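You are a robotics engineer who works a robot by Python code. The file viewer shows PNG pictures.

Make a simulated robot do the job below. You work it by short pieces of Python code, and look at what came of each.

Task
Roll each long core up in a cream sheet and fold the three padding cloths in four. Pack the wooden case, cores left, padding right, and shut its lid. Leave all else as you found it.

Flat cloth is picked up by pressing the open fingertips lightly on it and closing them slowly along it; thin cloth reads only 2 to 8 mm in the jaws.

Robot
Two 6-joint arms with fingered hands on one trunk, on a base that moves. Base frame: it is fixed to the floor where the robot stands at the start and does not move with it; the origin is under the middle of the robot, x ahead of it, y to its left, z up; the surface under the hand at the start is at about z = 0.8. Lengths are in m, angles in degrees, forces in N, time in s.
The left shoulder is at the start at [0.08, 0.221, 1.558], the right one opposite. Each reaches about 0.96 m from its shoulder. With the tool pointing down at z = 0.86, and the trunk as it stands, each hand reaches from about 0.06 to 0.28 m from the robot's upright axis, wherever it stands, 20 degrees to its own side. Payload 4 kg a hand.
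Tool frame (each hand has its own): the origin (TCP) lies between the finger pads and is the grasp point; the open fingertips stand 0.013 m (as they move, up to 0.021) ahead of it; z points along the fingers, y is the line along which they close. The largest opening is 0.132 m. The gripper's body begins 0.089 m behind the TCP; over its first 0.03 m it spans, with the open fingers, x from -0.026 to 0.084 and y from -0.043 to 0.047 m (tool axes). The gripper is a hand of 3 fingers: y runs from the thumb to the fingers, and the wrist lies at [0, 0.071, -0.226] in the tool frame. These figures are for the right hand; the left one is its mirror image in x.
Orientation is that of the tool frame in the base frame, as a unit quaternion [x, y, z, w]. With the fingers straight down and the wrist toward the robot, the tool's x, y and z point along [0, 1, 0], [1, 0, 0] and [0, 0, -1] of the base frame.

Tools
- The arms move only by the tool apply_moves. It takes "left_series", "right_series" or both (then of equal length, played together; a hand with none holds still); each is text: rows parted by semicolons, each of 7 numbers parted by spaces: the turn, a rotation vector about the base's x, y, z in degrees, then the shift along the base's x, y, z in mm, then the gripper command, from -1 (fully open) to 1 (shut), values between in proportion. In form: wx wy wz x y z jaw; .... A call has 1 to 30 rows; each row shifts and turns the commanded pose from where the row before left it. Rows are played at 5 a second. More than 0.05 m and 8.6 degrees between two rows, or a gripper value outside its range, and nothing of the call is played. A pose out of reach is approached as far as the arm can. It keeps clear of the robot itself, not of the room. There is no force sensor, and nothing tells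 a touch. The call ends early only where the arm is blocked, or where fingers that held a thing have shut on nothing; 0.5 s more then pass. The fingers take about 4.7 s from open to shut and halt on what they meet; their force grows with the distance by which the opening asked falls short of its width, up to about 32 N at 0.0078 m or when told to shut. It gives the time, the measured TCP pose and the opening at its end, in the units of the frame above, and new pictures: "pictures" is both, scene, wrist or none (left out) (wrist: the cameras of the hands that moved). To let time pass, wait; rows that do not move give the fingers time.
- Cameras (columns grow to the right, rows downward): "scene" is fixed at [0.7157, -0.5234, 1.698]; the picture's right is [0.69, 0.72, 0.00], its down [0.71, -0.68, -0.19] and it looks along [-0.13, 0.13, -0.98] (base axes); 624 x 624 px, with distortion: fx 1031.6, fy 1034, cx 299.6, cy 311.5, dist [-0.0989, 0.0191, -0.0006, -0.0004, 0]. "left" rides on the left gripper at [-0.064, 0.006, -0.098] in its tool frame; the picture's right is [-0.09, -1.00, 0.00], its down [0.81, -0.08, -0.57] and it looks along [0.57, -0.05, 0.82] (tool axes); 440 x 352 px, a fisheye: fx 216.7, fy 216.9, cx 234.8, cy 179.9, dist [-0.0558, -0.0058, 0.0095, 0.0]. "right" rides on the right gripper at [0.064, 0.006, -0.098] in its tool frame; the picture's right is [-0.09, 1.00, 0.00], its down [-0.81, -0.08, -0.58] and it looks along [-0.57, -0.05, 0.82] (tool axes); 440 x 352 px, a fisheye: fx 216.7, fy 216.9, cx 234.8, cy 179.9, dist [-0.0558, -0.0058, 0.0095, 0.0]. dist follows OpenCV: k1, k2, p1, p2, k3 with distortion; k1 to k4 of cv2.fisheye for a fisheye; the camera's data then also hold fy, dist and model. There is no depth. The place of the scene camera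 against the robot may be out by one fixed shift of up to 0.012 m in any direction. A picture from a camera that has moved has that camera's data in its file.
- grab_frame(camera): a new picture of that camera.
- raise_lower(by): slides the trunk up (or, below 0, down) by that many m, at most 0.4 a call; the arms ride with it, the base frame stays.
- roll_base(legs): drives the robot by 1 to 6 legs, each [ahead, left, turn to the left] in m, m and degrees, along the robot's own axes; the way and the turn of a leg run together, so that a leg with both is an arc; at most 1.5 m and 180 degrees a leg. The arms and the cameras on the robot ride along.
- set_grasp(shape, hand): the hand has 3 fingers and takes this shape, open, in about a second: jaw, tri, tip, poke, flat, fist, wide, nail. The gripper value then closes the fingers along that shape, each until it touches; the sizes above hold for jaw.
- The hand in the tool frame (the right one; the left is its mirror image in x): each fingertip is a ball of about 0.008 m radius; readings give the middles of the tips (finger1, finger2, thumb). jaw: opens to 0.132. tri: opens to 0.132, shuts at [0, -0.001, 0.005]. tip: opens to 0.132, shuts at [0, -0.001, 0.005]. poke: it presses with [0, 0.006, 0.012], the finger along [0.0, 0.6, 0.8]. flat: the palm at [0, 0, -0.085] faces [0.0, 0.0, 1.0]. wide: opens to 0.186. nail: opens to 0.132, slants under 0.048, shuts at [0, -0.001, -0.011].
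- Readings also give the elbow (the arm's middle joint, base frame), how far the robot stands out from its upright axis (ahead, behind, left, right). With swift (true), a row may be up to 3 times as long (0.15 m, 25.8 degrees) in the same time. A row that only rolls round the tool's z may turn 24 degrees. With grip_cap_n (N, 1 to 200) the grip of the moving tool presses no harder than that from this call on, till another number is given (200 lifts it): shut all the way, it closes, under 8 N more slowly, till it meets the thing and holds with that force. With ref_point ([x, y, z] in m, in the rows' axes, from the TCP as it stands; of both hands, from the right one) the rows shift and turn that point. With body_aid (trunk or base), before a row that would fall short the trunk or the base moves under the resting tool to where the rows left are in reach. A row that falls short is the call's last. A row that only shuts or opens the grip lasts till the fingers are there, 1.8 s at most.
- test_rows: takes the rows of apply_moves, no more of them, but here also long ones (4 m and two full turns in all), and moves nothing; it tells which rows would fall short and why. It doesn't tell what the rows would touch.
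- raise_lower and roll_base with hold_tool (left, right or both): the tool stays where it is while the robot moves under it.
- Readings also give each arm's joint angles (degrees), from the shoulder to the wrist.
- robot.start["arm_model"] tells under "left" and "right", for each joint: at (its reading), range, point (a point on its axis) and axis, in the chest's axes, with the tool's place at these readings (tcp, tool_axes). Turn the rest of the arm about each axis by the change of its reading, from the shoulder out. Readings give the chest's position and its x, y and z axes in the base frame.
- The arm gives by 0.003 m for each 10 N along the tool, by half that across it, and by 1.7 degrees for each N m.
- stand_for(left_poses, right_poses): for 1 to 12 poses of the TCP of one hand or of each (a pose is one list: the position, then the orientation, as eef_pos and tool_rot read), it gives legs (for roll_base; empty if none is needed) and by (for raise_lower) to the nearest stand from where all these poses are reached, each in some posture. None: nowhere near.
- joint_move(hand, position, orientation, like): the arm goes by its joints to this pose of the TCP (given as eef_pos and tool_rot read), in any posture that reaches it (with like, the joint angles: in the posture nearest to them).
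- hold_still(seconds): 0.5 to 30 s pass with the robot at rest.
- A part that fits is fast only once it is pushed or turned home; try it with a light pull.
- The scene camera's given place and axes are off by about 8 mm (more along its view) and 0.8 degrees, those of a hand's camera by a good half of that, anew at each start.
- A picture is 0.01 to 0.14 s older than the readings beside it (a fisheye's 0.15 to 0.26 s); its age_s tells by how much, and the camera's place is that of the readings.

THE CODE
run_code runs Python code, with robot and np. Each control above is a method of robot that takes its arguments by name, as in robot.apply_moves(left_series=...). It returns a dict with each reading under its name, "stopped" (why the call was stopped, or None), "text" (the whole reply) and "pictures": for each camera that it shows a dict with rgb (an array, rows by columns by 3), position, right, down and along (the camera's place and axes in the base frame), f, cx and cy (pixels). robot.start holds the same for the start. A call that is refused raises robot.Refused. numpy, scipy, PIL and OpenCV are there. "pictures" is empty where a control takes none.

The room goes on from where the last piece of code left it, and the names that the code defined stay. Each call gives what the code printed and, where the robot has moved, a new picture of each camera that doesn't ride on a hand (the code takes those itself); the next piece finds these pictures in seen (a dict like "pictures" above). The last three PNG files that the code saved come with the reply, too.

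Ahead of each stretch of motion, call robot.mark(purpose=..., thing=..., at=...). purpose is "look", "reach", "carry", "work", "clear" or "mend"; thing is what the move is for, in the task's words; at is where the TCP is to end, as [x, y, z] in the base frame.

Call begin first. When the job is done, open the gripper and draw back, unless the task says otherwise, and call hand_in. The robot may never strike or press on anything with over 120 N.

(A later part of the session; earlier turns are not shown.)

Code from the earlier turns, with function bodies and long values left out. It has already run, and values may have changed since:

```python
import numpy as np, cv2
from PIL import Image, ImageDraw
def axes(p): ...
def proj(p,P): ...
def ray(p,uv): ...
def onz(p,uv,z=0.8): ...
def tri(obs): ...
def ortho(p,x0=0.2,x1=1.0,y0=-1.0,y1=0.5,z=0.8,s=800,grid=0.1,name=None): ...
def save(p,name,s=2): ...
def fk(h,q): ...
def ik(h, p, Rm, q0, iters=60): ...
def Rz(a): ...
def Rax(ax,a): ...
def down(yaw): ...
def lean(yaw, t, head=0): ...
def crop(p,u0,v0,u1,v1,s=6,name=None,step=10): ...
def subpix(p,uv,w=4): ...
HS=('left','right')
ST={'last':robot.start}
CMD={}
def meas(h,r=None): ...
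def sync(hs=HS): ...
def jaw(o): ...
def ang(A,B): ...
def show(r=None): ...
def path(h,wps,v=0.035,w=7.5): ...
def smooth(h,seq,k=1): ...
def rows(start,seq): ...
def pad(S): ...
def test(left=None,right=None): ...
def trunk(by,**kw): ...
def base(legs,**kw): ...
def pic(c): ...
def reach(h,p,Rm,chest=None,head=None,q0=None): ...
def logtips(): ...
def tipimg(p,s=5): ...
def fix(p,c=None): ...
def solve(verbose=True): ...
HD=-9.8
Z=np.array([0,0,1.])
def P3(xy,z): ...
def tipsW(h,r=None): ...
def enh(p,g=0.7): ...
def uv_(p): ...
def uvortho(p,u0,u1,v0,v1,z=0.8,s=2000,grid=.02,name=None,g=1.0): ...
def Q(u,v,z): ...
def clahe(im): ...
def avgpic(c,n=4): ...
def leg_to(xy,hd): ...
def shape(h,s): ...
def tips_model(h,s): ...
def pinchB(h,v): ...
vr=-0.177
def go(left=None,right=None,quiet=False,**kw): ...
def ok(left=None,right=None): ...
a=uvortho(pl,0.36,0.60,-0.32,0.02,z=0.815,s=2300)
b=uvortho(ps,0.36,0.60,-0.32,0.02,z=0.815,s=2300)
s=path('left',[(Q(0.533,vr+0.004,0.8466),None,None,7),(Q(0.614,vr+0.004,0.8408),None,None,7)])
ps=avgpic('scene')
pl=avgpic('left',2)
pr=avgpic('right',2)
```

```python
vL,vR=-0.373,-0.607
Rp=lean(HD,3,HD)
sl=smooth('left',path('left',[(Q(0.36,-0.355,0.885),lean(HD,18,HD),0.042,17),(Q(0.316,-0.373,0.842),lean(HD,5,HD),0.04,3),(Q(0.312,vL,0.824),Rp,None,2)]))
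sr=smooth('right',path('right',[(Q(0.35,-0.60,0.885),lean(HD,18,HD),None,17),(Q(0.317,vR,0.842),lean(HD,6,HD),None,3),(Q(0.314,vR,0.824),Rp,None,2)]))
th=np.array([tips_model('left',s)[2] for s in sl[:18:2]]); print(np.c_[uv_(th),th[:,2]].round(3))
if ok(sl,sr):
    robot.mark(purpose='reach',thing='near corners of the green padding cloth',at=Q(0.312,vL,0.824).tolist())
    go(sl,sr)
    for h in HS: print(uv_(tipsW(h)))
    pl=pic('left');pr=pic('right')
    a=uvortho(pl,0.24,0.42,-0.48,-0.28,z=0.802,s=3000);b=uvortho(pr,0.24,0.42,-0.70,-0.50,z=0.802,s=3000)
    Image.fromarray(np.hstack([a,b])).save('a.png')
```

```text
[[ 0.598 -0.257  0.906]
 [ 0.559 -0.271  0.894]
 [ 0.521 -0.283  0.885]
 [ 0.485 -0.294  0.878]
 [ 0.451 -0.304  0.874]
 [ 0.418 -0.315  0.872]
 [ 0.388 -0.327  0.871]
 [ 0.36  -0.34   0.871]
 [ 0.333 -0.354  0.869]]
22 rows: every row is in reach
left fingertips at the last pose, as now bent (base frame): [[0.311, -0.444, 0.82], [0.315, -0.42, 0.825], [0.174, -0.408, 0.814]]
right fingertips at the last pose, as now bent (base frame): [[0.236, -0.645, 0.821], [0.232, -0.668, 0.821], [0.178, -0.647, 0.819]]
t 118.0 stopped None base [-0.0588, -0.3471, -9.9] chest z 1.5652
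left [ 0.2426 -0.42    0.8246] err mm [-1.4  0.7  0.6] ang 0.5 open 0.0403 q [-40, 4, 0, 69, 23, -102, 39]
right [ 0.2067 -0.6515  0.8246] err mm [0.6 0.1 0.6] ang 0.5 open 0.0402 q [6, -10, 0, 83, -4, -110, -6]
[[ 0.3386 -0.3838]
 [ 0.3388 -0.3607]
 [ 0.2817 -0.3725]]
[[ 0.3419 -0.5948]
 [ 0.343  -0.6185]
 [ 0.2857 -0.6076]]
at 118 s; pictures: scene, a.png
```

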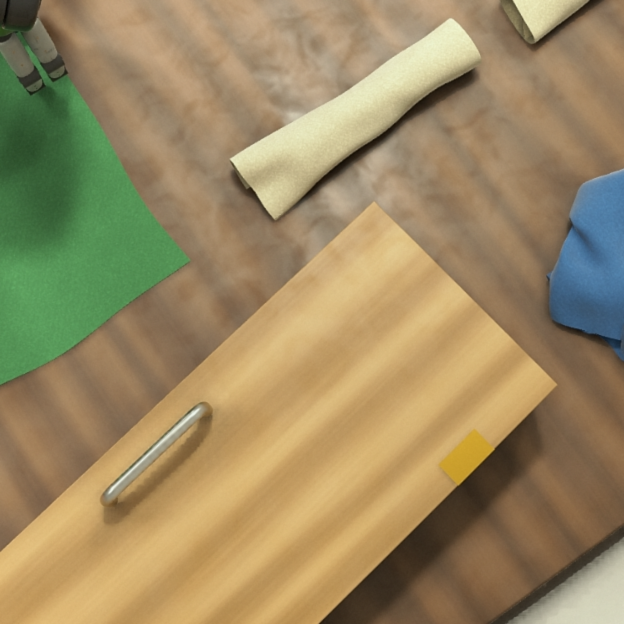

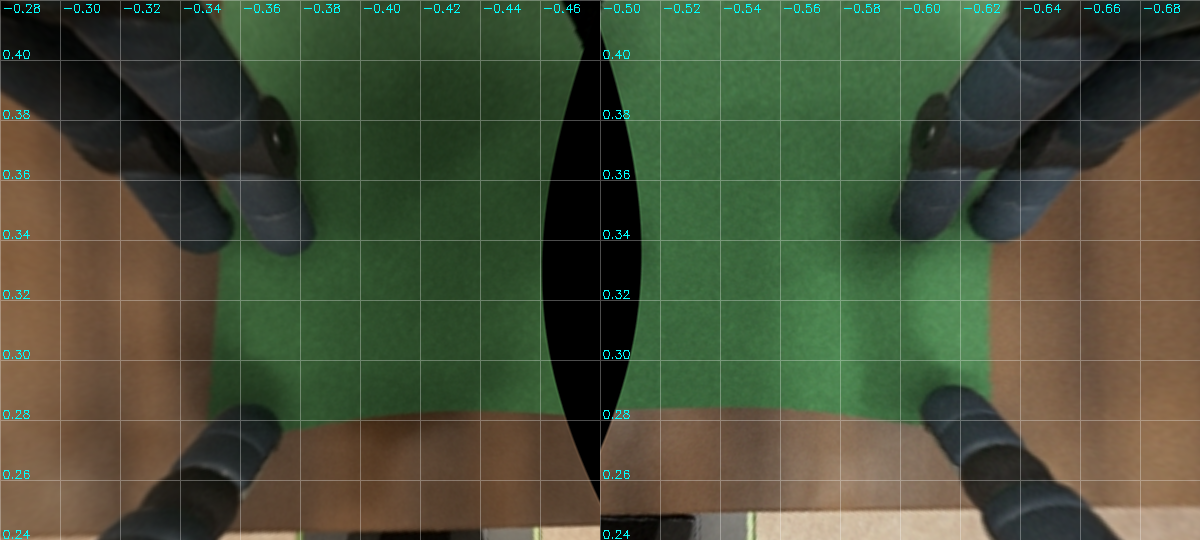

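```python
def pinch(h,p,Rm=None,z=0.8133,o=0.04,shift=1.0,dz=-0.0006):
    """press the open tips at p (TCP xy) and close; shift=+1 keeps the fingers still, -1 the thumb"""
    Rm=CMD[h][1] if Rm is None else Rm
    y=Rm[:,1]*[1,1,0]; y/=np.linalg.norm(y); n=int(np.ceil((o-0.004)/0.0046))
    return path(h,[(P3(p,z+0.004),Rm,o,1),(P3(p,z),None,None,2),(None,None,None,1),(P3(p+shift*0.002*y,z),None,o-0.004,1),(P3(p+shift*(o/2-0.001)*y,z+dz),None,0.0,n),(None,None,None,2)])
robot.mark(purpose='work',thing='fold the green padding cloth in half',at=Q(0.333,vL,0.813).tolist())
go(pinch('left',Q(0.3145,vL,0)),pinch('right',Q(0.314,vR,0))); logtips()
for h in HS: print(tipsW(h).round(4))
pl=pic('left');pr=pic('right'); save(enh(pl,.85),'l.png'); save(enh(pr,.85),'r.png')
```

```text
t 121.6 stopped None base [-0.0589, -0.3471, -9.9] chest z 1.5654
left [ 0.2637 -0.4238  0.8136] err mm [-1.4  0.5  0.9] ang 0.4 open 0.0085 q [-38, 8, 0, 62, 22, -100, 36]
right [ 0.2252 -0.6554  0.8163] err mm [ 0.4 -0.6  3.6] ang 0.4 open 0.0 q [6, -6, 0, 78, -4, -108, -6]
left 0.0085 [[-0.0118, 0.0073, 0.0022], [0.0122, 0.0064, 0.0037], [-0.0007, -0.006, 0.0003]]
right 0.0 [[0.0117, 0.0037, 0.0054], [-0.0122, 0.0053, 0.0062], [-0.0004, -0.0042, 0.0045]]
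[[ 0.269  -0.4367  0.8117]
 [ 0.2723 -0.4129  0.8102]
 [ 0.2577 -0.4235  0.813 ]]
[[ 0.2312 -0.6446  0.8111]
 [ 0.2287 -0.6684  0.8105]
 [ 0.2213 -0.6551  0.8116]]
at 122 s; pictures: scene, l.png, r.png
```

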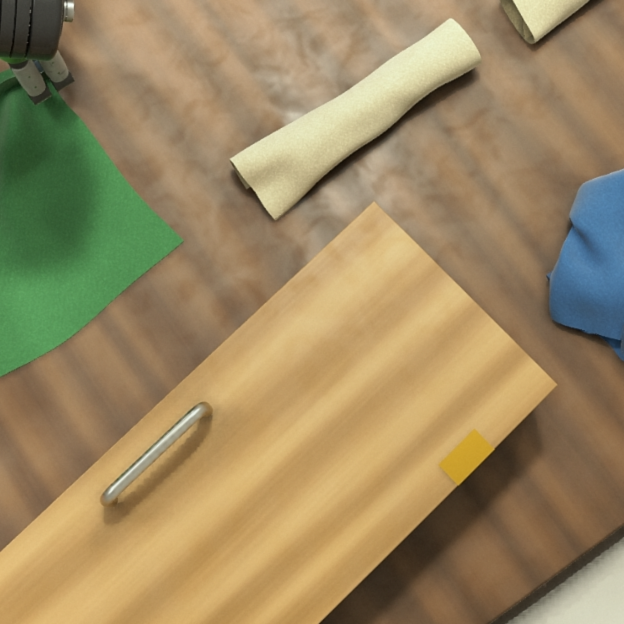

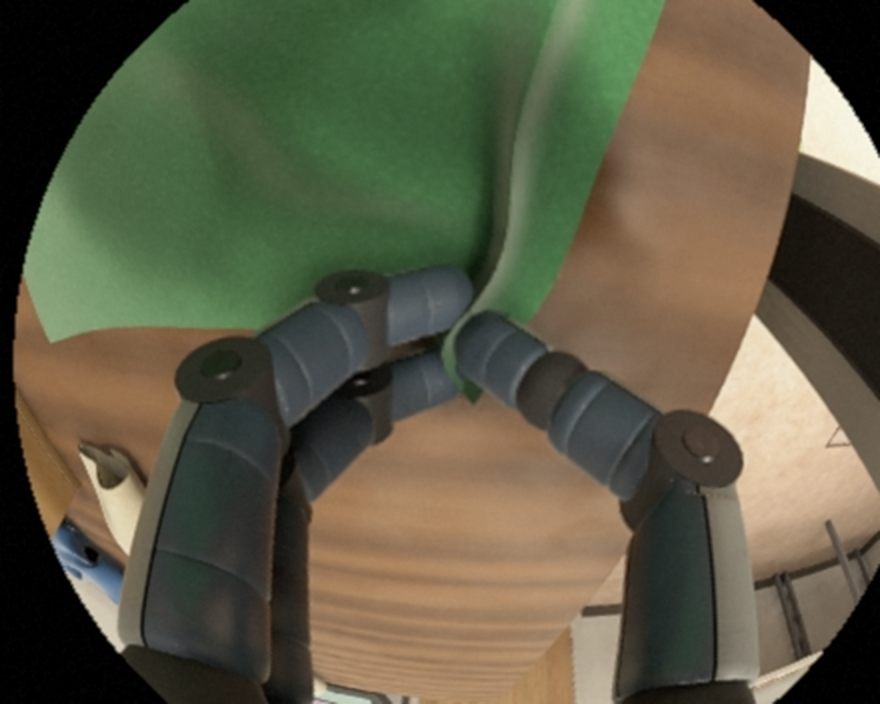

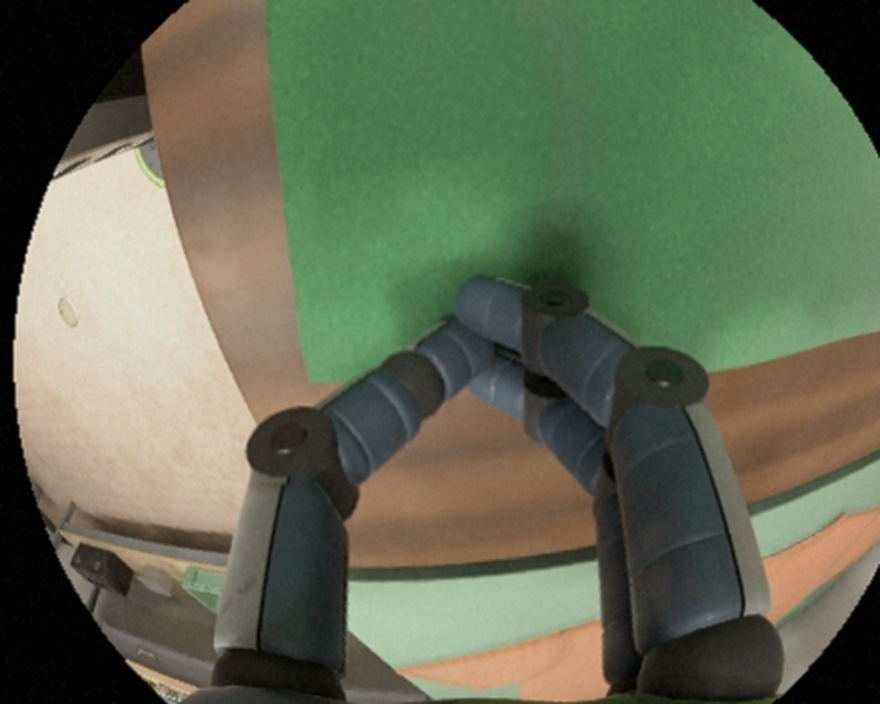

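```python
def pinch(h,p,Rm=None,z=0.8133,o=0.04,shift=1.0,dz=-0.0006,step=0.0036):
    Rm=CMD[h][1] if Rm is None else Rm
    y=Rm[:,1]*[1,1,0]; y/=np.linalg.norm(y); n=int(np.floor(o/step))
    return path(h,[(P3(p,z+0.004),Rm,o,1),(P3(p,z),None,None,2),(None,None,None,1),(P3(p+shift*(o/2-0.001)*y,z+dz),None,0.0,n),(None,None,None,2)])
robot.mark(purpose='mend',thing='right pinch on the green cloth',at=Q(0.345,vR,0.813).tolist())
go(right=path('right',[(P3(CMD['right'][0],0.822),None,0.0,1),(Q(0.319,vR,0.822),lean(HD,2.5,HD),0.052,10)]),quiet=True)
pr=pic('right'); b=uvortho(pr,0.24,0.42,-0.70,-0.50,z=0.802,s=3000); Image.fromarray(b).save('a.png'); print(uv_(tipsW('right')))
go(right=pinch('right',Q(0.319,vR,0),o=0.052,z=0.8135,dz=-0.001)); logtips()
pr=pic('right'); save(enh(pr,.85),'r.png')
```

```text
[[ 0.3532 -0.5953]
 [ 0.3526 -0.6195]
 [ 0.2852 -0.6071]]
t 129.3 stopped None base [-0.0588, -0.3471, -9.9] chest z 1.5654
left [ 0.2638 -0.4238  0.8136] err mm [-1.3  0.5  0.9] ang 0.4 open 0.0076 q [-38, 8, 0, 62, 22, -100, 36]
right [ 0.2372 -0.6576  0.8159] err mm [ 1.5 -0.9  3.4] ang 0.3 open 0.0 q [6, -4, 0, 75, -4, -109, -6]
left 0.0076 [[-0.0118, 0.0073, 0.0022], [0.0122, 0.0064, 0.0037], [0.0003, -0.0058, 0.0016]]
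right 0.0 [[0.0118, 0.0032, 0.0064], [-0.0118, 0.0033, 0.006], [0.0001, -0.004, 0.0044]]
at 130 s; pictures: scene, a.png, r.png
```

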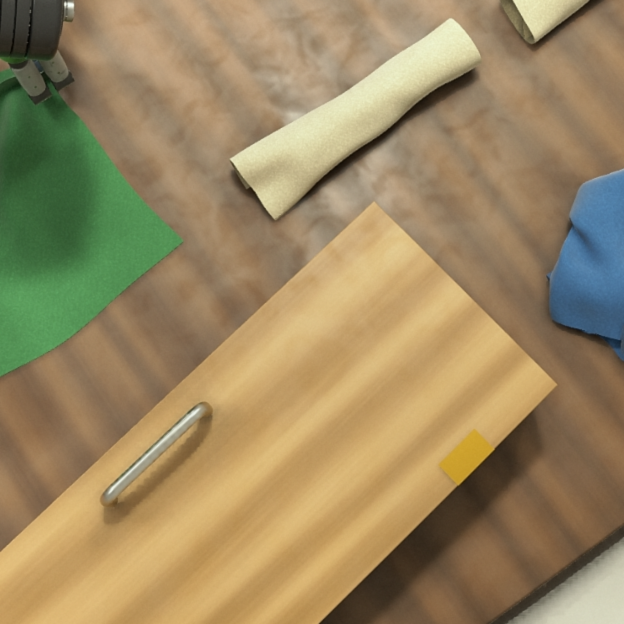

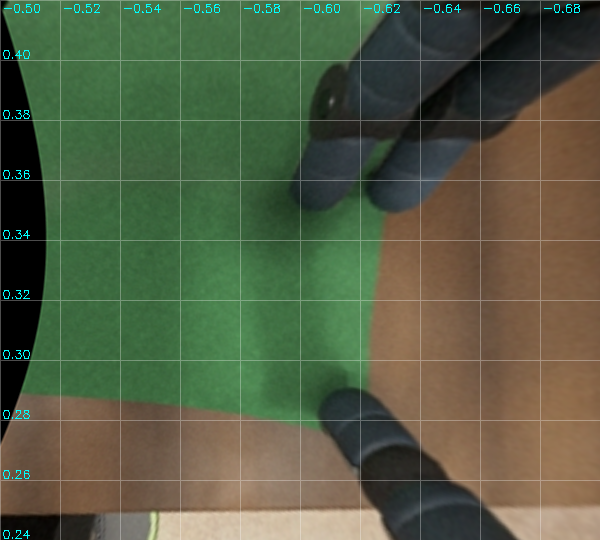

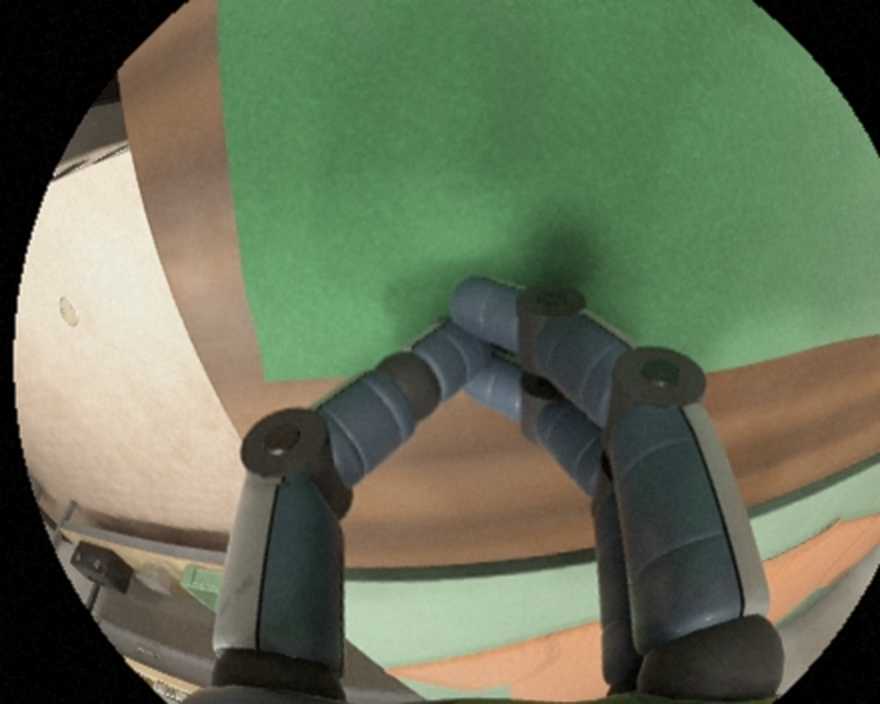

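```python
vR=-0.603
go(right=path('right',[(P3(CMD['right'][0],0.823),None,0.0,1),(Q(0.319,vR,0.823),lean(HD,6,HD),0.046,9),(Q(0.319,vR,0.8155),None,None,2)])); print(uv_(tipsW('right')),tipsW('right')[:,2].round(4),ST['last']['right_fingertips'])
go(right=path('right',[(Q(0.327,vR,0.8147),None,0.030,4)])); print(uv_(tipsW('right')),tipsW('right')[:,2].round(4),ST['last']['right_fingertips'])
pr=pic('right'); save(enh(pr,.85),'r.png')
```

```text
t 132.3 stopped None base [-0.0588, -0.3471, -9.9] chest z 1.5654
left [ 0.2639 -0.424   0.8136] err mm [-1.2  0.3  0.9] ang 0.5 open 0.0076 q [-38, 8, 0, 62, 22, -100, 36]
right [ 0.2116 -0.6496  0.818 ] err mm [-0.1 -1.1  2.5] ang 0.3 open 0.0469 q [6, -10, 0, 82, -4, -106, -6]
[[ 0.3502 -0.5919]
 [ 0.351  -0.616 ]
 [ 0.2879 -0.6034]] [0.8157 0.8169 0.8105] [[0.0122, 0.0307, 0.0054], [-0.0119, 0.0316, 0.0044], [0.0007, -0.0318, 0.0043]]
t 133.7 stopped None base [-0.0588, -0.3471, -9.9] chest z 1.5652
left [ 0.264  -0.4239  0.8136] err mm [-1.1  0.4  0.9] ang 0.5 open 0.0076 q [-38, 8, 0, 62, 22, -100, 36]
right [ 0.2197 -0.6507  0.816 ] err mm [ 0.1 -0.8  1.3] ang 0.4 open 0.0317 q [6, -9, 0, 81, -4, -106, -6]
[[ 0.3499 -0.5926]
 [ 0.3494 -0.6159]
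 [ 0.3057 -0.6043]] [0.8134 0.8147 0.8103] [[0.0113, 0.0223, 0.0048], [-0.012, 0.0219, 0.0036], [-0.0005, -0.022, 0.0035]]
at 134 s; pictures: scene, r.png
```

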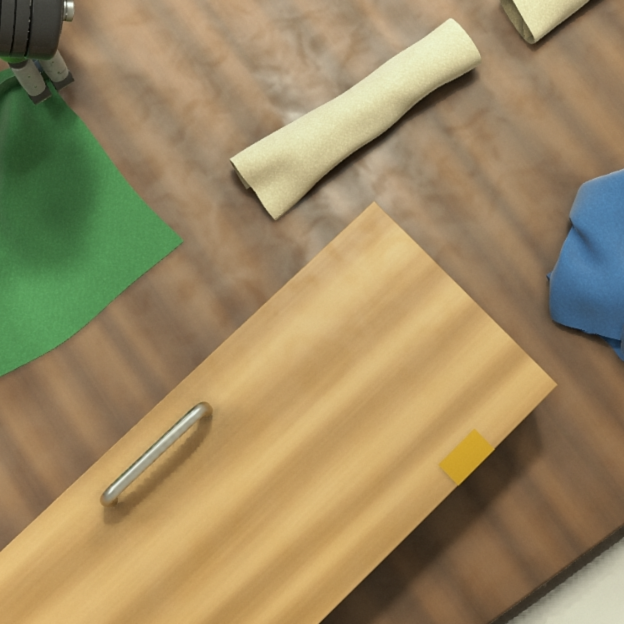

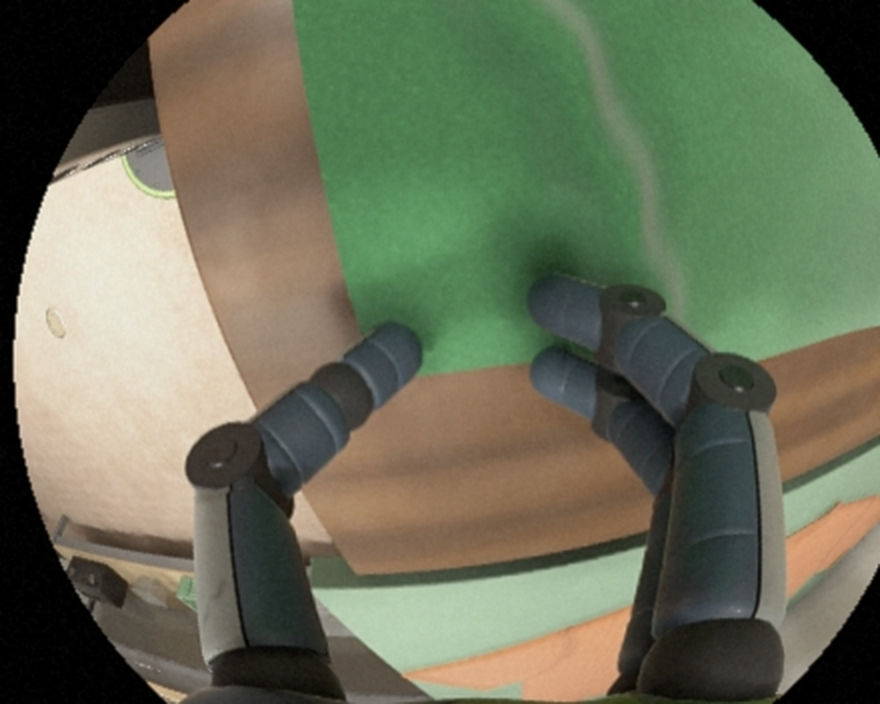

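```python
print('ruck',uv_(onz(fix(pr),[[322,85],[328,120],[340,150]],0.815)))
def bythumb(pt,Rm,o): return np.array(pt)-Rm@np.array([0,-(o/2+0.0085),0.004])
def thumbpath(h,keys,head=None,yaw=None):
    """keys: (thumb pos, lean, opening, rows); first key is the start"""
    head=HD if head is None else head; yaw=HD if yaw is None else yaw; out=[]
    for a,b in zip(keys[:-1],keys[1:]):
        for i in range(1,b[3]+1):
            f=i/b[3]; pt=np.array(a[0])*(1-f)+np.array(b[0])*f; t=a[1]*(1-f)+b[1]*f; o=a[2]*(1-f)+b[2]*f
            Rm=lean(yaw,t,head); out.append((bythumb(pt,Rm,o),Rm,o))
    return out
zt=0.8086
K=[(Q(0.3035,vR,zt),6,0.030,0),(Q(0.3035,vR,zt),19,0.055,5),(Q(0.3035,vR,zt),15,0.095,8),(Q(0.3035,vR,zt),2.5,0.10,3)]
s=thumbpath('right',K)
if ok(right=s):
    go(right=s); print(uv_(tipsW('right')),tipsW('right')[:,2].round(4),ST['last']['right_fingertips'])
    pr=pic('right'); save(enh(pr,.85),'r.png')
```

```text
ruck [[ 0.3736 -0.5585]
 [ 0.3783 -0.5775]
 [ 0.3889 -0.5964]]
16 rows: every row is in reach
right fingertips at the last pose, as now bent (base frame): [[0.278, -0.648, 0.811], [0.274, -0.672, 0.812], [0.232, -0.652, 0.811]]
t 137.6 stopped None base [-0.0589, -0.3471, -9.9] chest z 1.5652
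left [ 0.2639 -0.424   0.8137] err mm [-1.2  0.3  1. ] ang 0.5 open 0.0076 q [-38, 7, 0, 62, 22, -100, 36]
right [ 0.2537 -0.6556  0.8168] err mm [-0.2  0.2  1.7] ang 0.3 open 0.1031 q [5, -1, 0, 73, -3, -109, -5]
[[ 0.4193 -0.5915]
 [ 0.4194 -0.615 ]
 [ 0.3013 -0.6025]] [0.8126 0.8134 0.8102] [[0.0116, 0.0574, 0.0065], [-0.0119, 0.0577, 0.0057], [0.0001, -0.0605, 0.0042]]
at 138 s; pictures: scene, r.png
```

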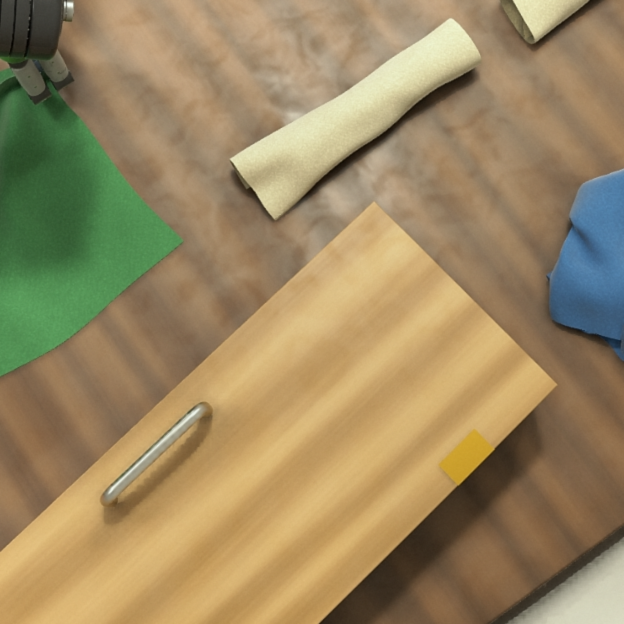

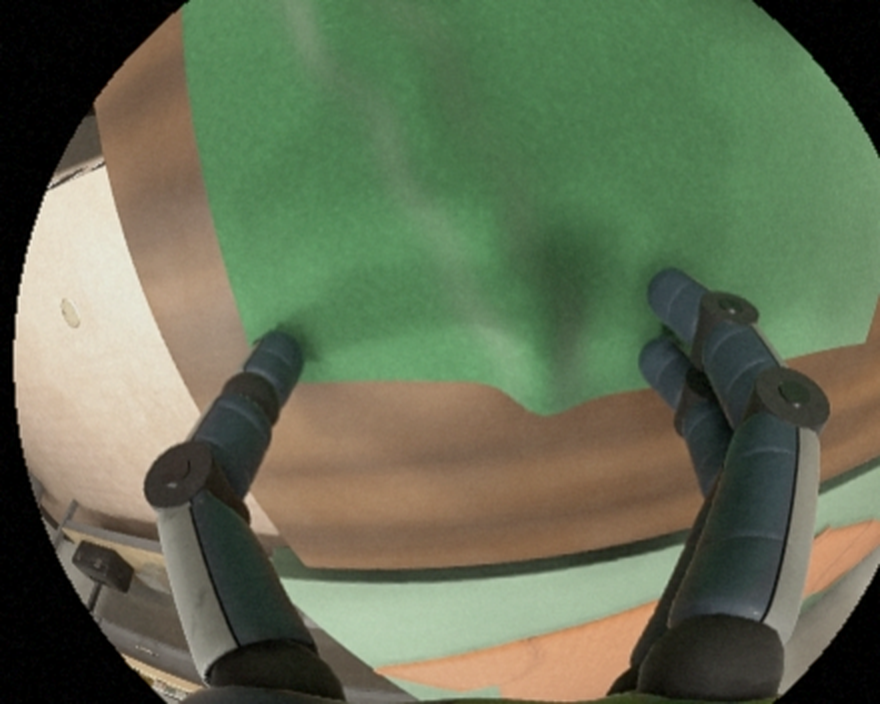

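```python
K=[(Q(0.3035,vR,zt),2.5,0.10,0),(Q(0.312,vR,zt),4,0.055,9),(Q(0.324,vR,zt),5,0.0,11)]
s=thumbpath('right',K); s+=[s[-1]]*2
go(right=s); print(uv_(tipsW('right')),tipsW('right')[:,2].round(4),ST['last']['right_fingertips'])
pr=pic('right'); save(enh(pr,.85),'r.png')
```

```text
t 142.9 stopped None base [-0.0588, -0.3471, -9.9] chest z 1.5652
left [ 0.264  -0.4239  0.8136] err mm [-1.1  0.4  0.9] ang 0.4 open 0.0076 q [-38, 7, 0, 62, 22, -100, 36]
right [ 0.2259 -0.6513  0.8161] err mm [ 1.3 -0.6  2.8] ang 0.5 open 0.0024 q [6, -7, 0, 79, -3, -107, -5]
[[ 0.3386 -0.5916]
 [ 0.3402 -0.6154]
 [ 0.3199 -0.6028]] [0.8102 0.8117 0.8119] [[0.0118, 0.0045, 0.0063], [-0.012, 0.0064, 0.005], [0.0005, -0.0139, 0.003]]
at 143 s; pictures: scene, r.png
```

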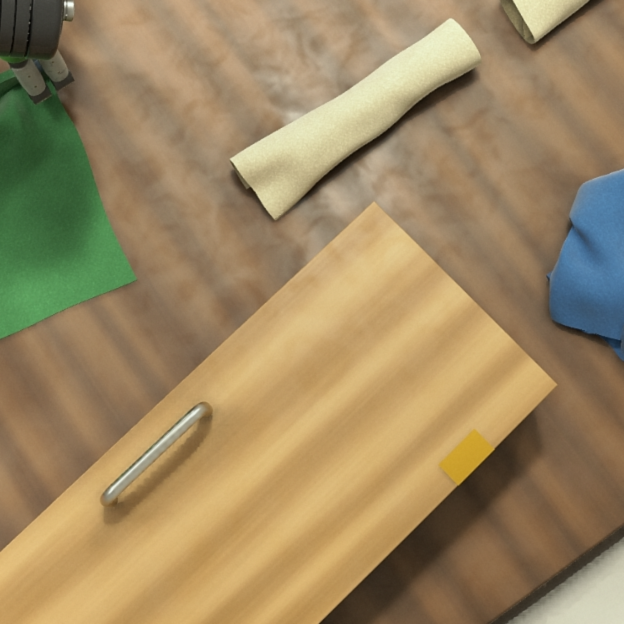

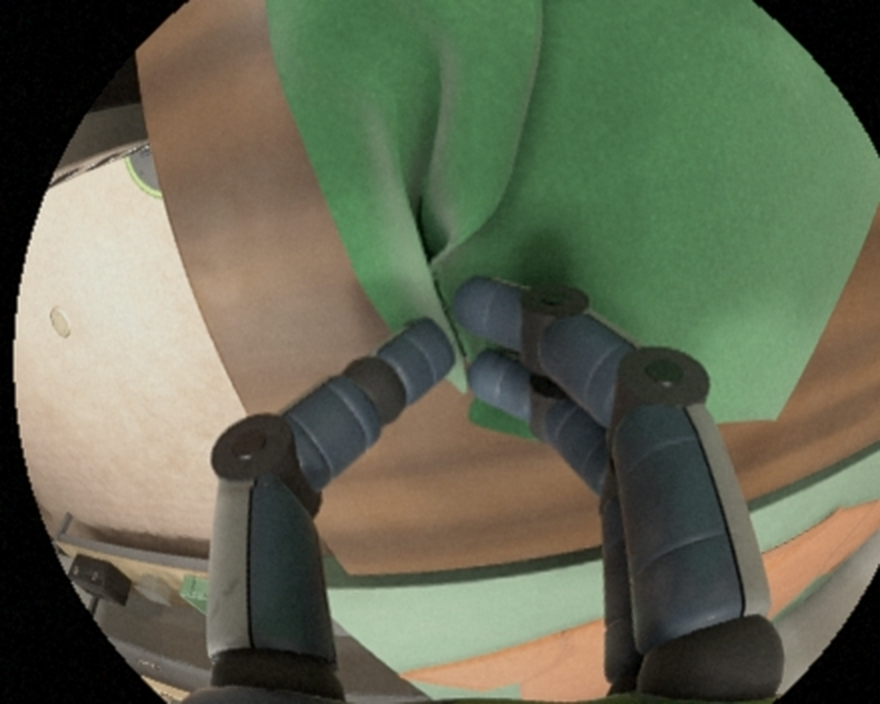

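```python
robot.mark(purpose='work',thing='fold the green padding cloth in half',at=Q(0.35,vL,0.865).tolist())
sl=path('left',[(Q(0.335,vL,0.825),None,None,2),(Q(0.345,vL,0.865),lean(HD,10,HD),None,3)])
sr=path('right',[(Q(0.335,vR,0.825),None,None,2),(Q(0.345,vR,0.865),lean(HD,12,HD),None,3)])
if ok(sl,sr):
    go(sl,sr); logtips()
    pl=pic('left');pr=pic('right'); save(enh(pl,.85),'l.png'); save(enh(pr,.85),'r.png')
    ps=pic('scene')
    a=uvortho(ps,0.24,0.6,-0.52,-0.28,z=0.802,s=2000);b=uvortho(pr,0.24,0.6,-0.72,-0.48,z=0.802,s=2000)
    Image.fromarray(np.hstack([a,b])).save('a.png')
```

```text
5 rows: every row is in reach
left fingertips at the last pose, as now bent (base frame): [[0.281, -0.439, 0.864], [0.284, -0.415, 0.864], [0.27, -0.425, 0.864]]
right fingertips at the last pose, as now bent (base frame): [[0.243, -0.642, 0.86], [0.241, -0.666, 0.861], [0.225, -0.651, 0.859]]
t 145.0 stopped None base [-0.0588, -0.3471, -9.9] chest z 1.5652
left [ 0.276  -0.4261  0.8655] err mm [-0.5  0.2  0.5] ang 0.3 open 0.0074 q [-39, 2, 0, 79, 19, -104, 40]
right [ 0.2376 -0.6535  0.8645] err mm [ 0.3 -0.6 -0.5] ang 0.4 open 0.0028 q [6, -12, 0, 94, -3, -109, -6]
left 0.0074 [[-0.0118, 0.0073, 0.0022], [0.0122, 0.0064, 0.0037], [0.0003, -0.0058, 0.0016]]
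right 0.0028 [[0.0116, 0.0031, 0.005], [-0.0123, 0.0041, 0.0053], [-0.0001, -0.012, 0.0034]]
at 145 s; pictures: scene, l.png, r.png, a.png
```

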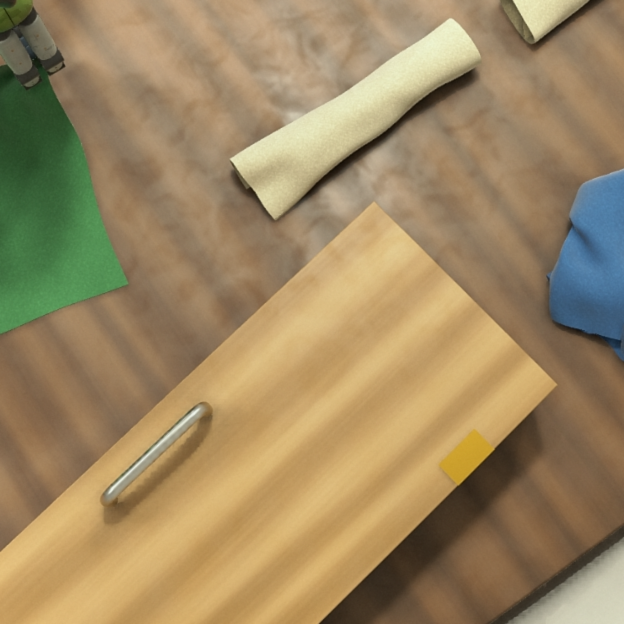

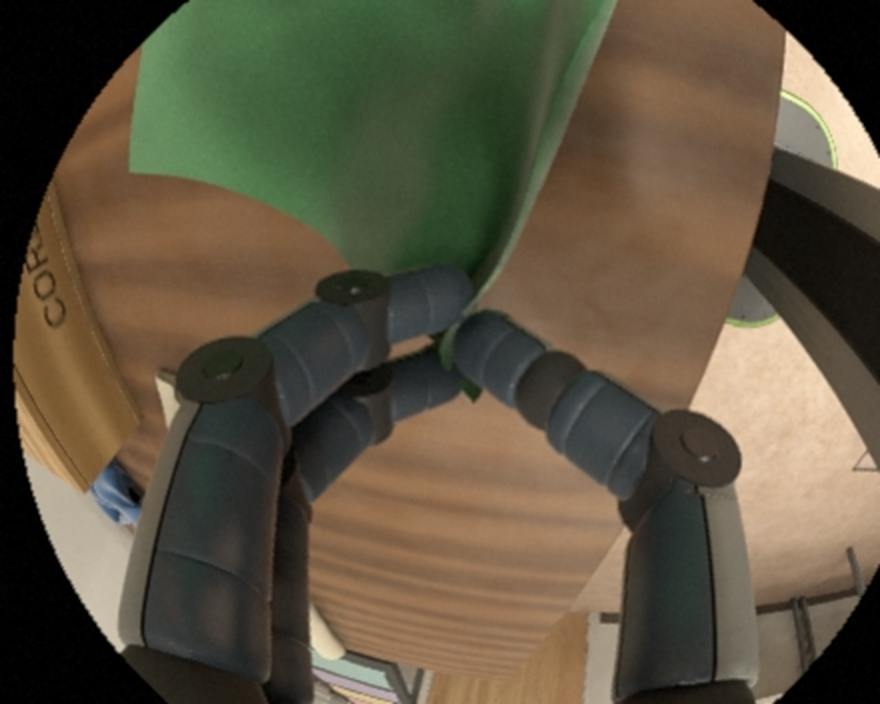

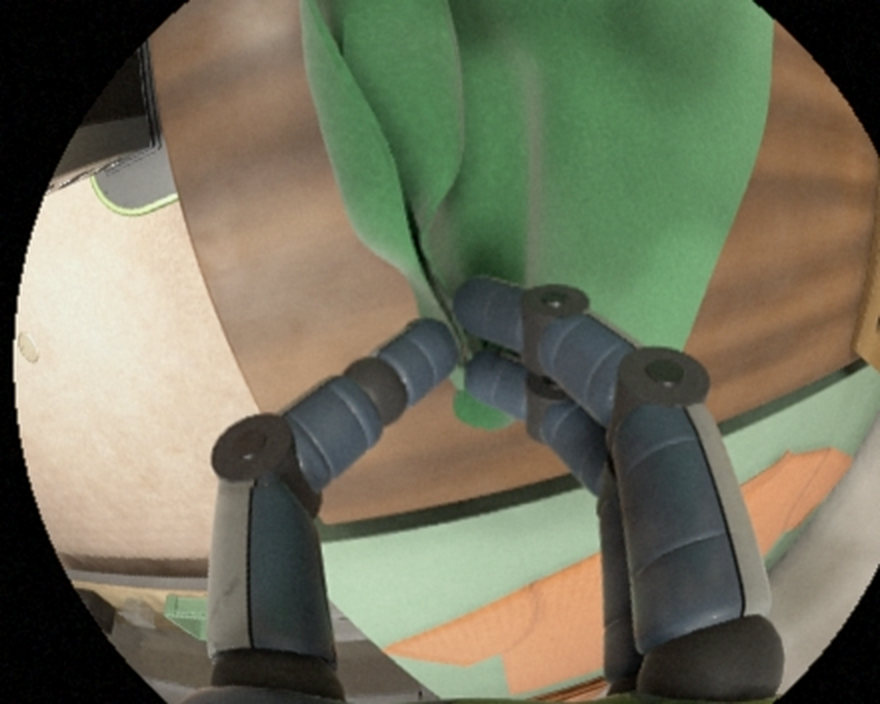

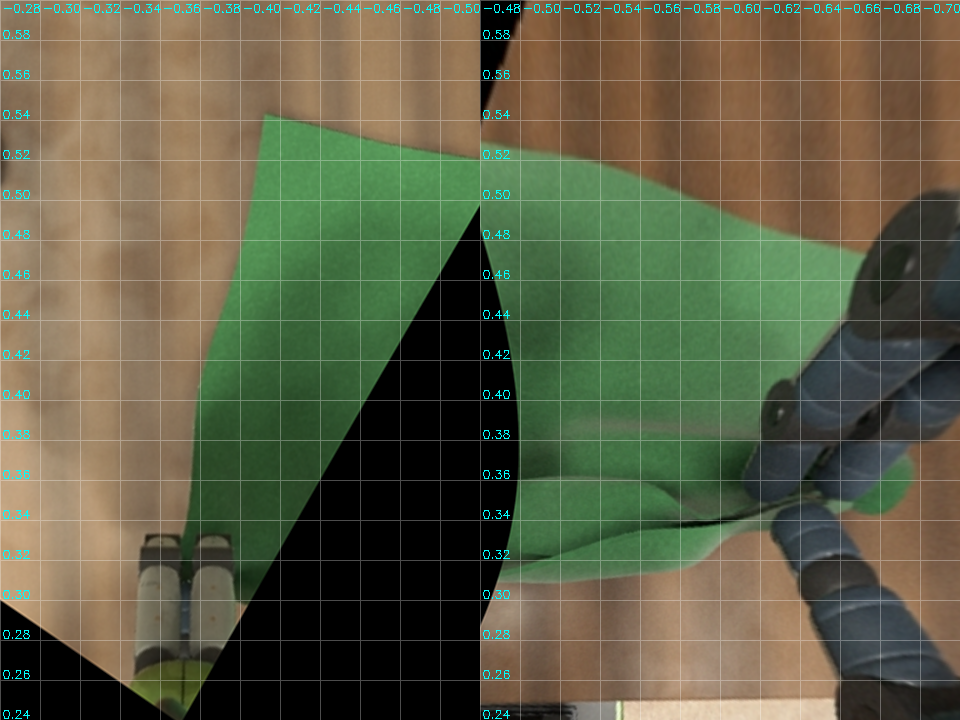

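```python
robot.mark(purpose='mend',thing='spread the extra pleat of the green cloth',at=Q(0.365,vR,0.813).tolist())
sl=path('left',[(Q(0.335,vL,0.828),lean(HD,4,HD),None,3),(Q(0.334,vL,0.817),None,None,2)])
sr=path('right',[(Q(0.335,vR,0.828),lean(HD,3,HD),None,3),(Q(0.332,vR,0.8128),lean(HD,1,HD),None,2)])
go(sl,sr,quiet=True)
K=[(Q(0.3235,vR,0.8087),1,0.0,0),(Q(0.317,vR,0.8087),1,0.072,16)]
s=thumbpath('right',K)
go(right=s); print(uv_(tipsW('right')),tipsW('right')[:,2].round(4),ST['last']['right_fingertips'])
pr=pic('right'); save(enh(pr,.85),'r.png')
```

```text
t 150.5 stopped None base [-0.0588, -0.3471, -9.9] chest z 1.5653
left [ 0.2648 -0.424   0.8178] err mm [-0.8  0.4  0.8] ang 0.2 open 0.0074 q [-38, 6, 0, 64, 22, -100, 36]
right [ 0.2534 -0.6558  0.816 ] err mm [-0.1 -0.1  2.5] ang 0.6 open 0.0757 q [5, 0, 0, 71, -3, -110, -4]
[[ 0.4052 -0.5912]
 [ 0.4053 -0.6152]
 [ 0.3121 -0.6025]] [0.8118 0.8116 0.8128] [[0.0122, 0.0438, 0.0046], [-0.0118, 0.044, 0.0048], [0.0003, -0.0493, 0.0028]]
at 151 s; pictures: scene, r.png
```

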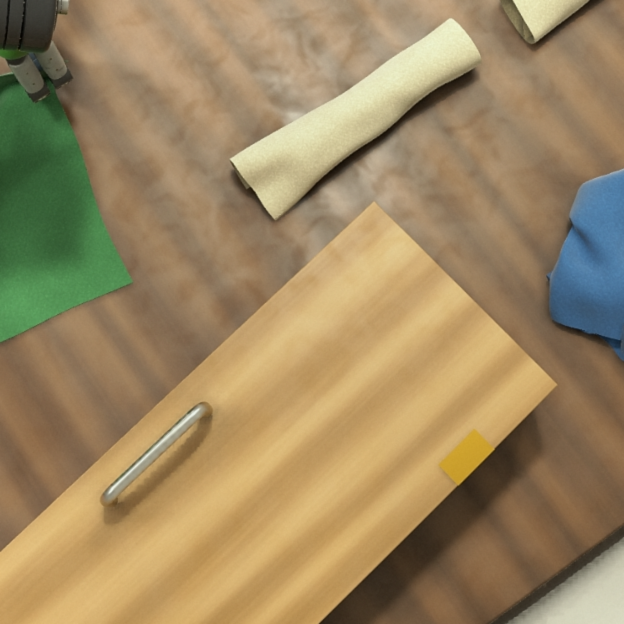

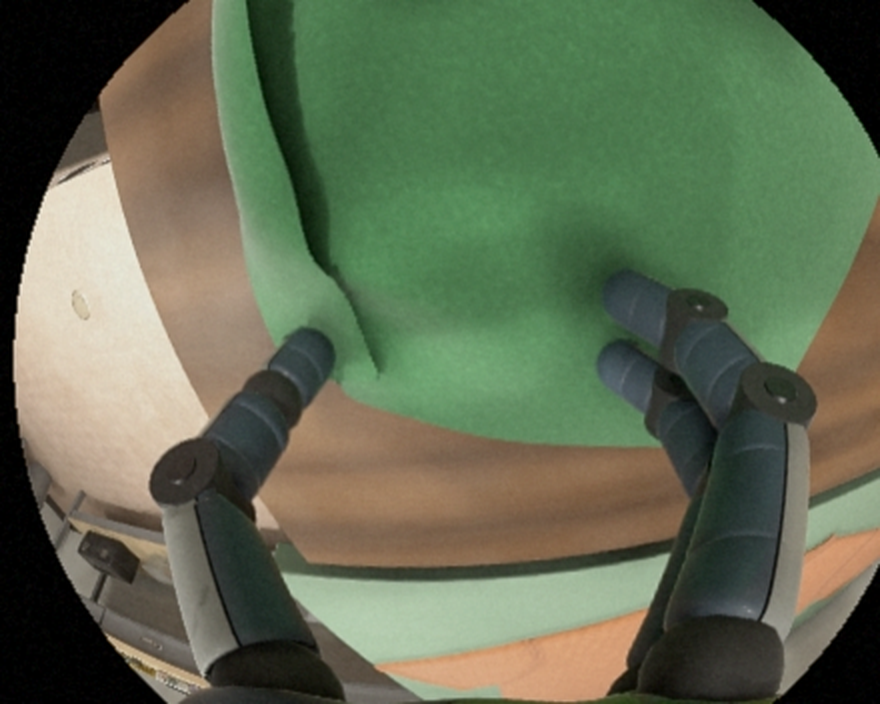

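```python
pr=avgpic('right',6); pl=avgpic('left',3)
crop(enh(pr,.8),90,60,250,230,6,'r.png'); save(enh(pl,.8),'l.png')
b=uvortho(pr,0.24,0.56,-0.72,-0.48,z=0.805,s=2500); Image.fromarray(clahe(b)).save('a.png')
```

```text
at 151 s; pictures: r.png, l.png, a.png
```

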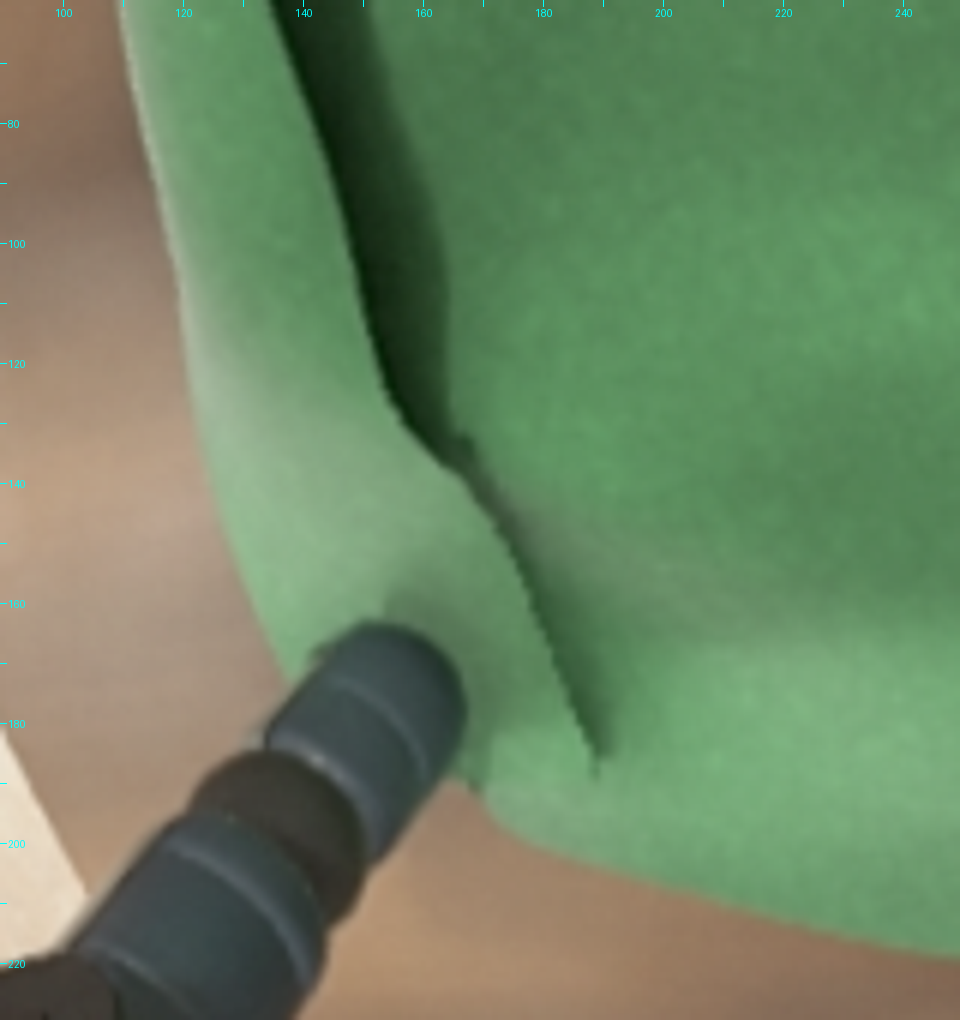

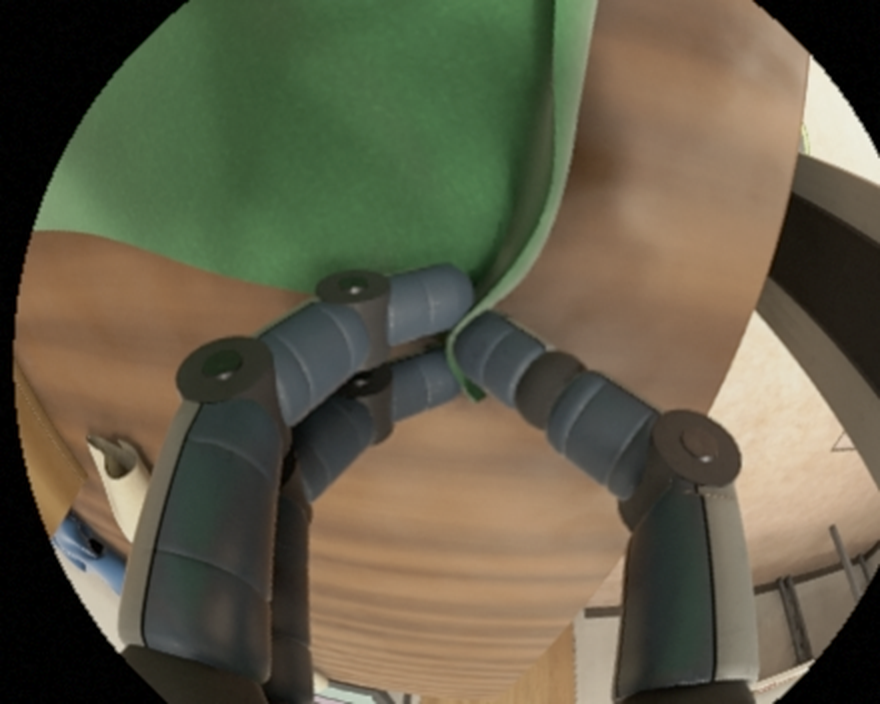

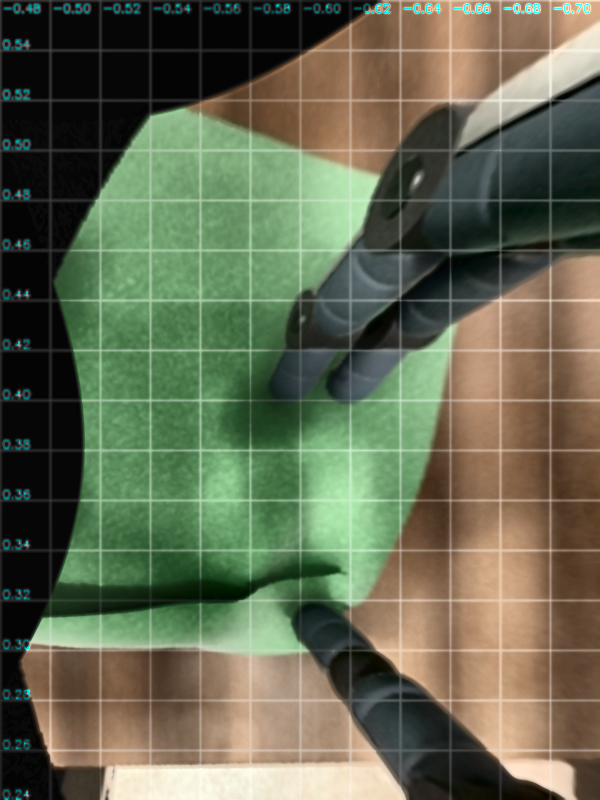

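```python
s=path('right',[(Q(0.355,vR,0.83),lean(HD,3,HD),None,2),(Q(0.33,vR-0.005,0.875),lean(HD,14,HD),None,3)])
if ok(right=s): go(right=s)
pr=avgpic('right',3); pl=avgpic('left',3)
save(enh(pr,.8),'r.png'); save(enh(pl,.8),'l.png')
b=uvortho(pr,0.18,0.56,-0.72,-0.44,z=0.805,s=2200); Image.fromarray(clahe(b)).save('a.png')
```

```text
5 rows: every row is in reach
right fingertips at the last pose, as now bent (base frame): [[0.266, -0.651, 0.88], [0.262, -0.674, 0.88], [0.175, -0.647, 0.858]]
t 152.8 stopped None base [-0.0588, -0.3471, -9.9] chest z 1.5652
left [ 0.2648 -0.4242  0.8176] err mm [-0.8  0.2  0.6] ang 0.4 open 0.0074 q [-38, 6, 0, 64, 22, -100, 36]
right [ 0.2203 -0.6553  0.8735] err mm [-1.4 -0.  -1.5] ang 0.4 open 0.0722 q [7, -16, 0, 99, -3, -108, -7]
at 153 s; pictures: scene, r.png, l.png, a.png
```

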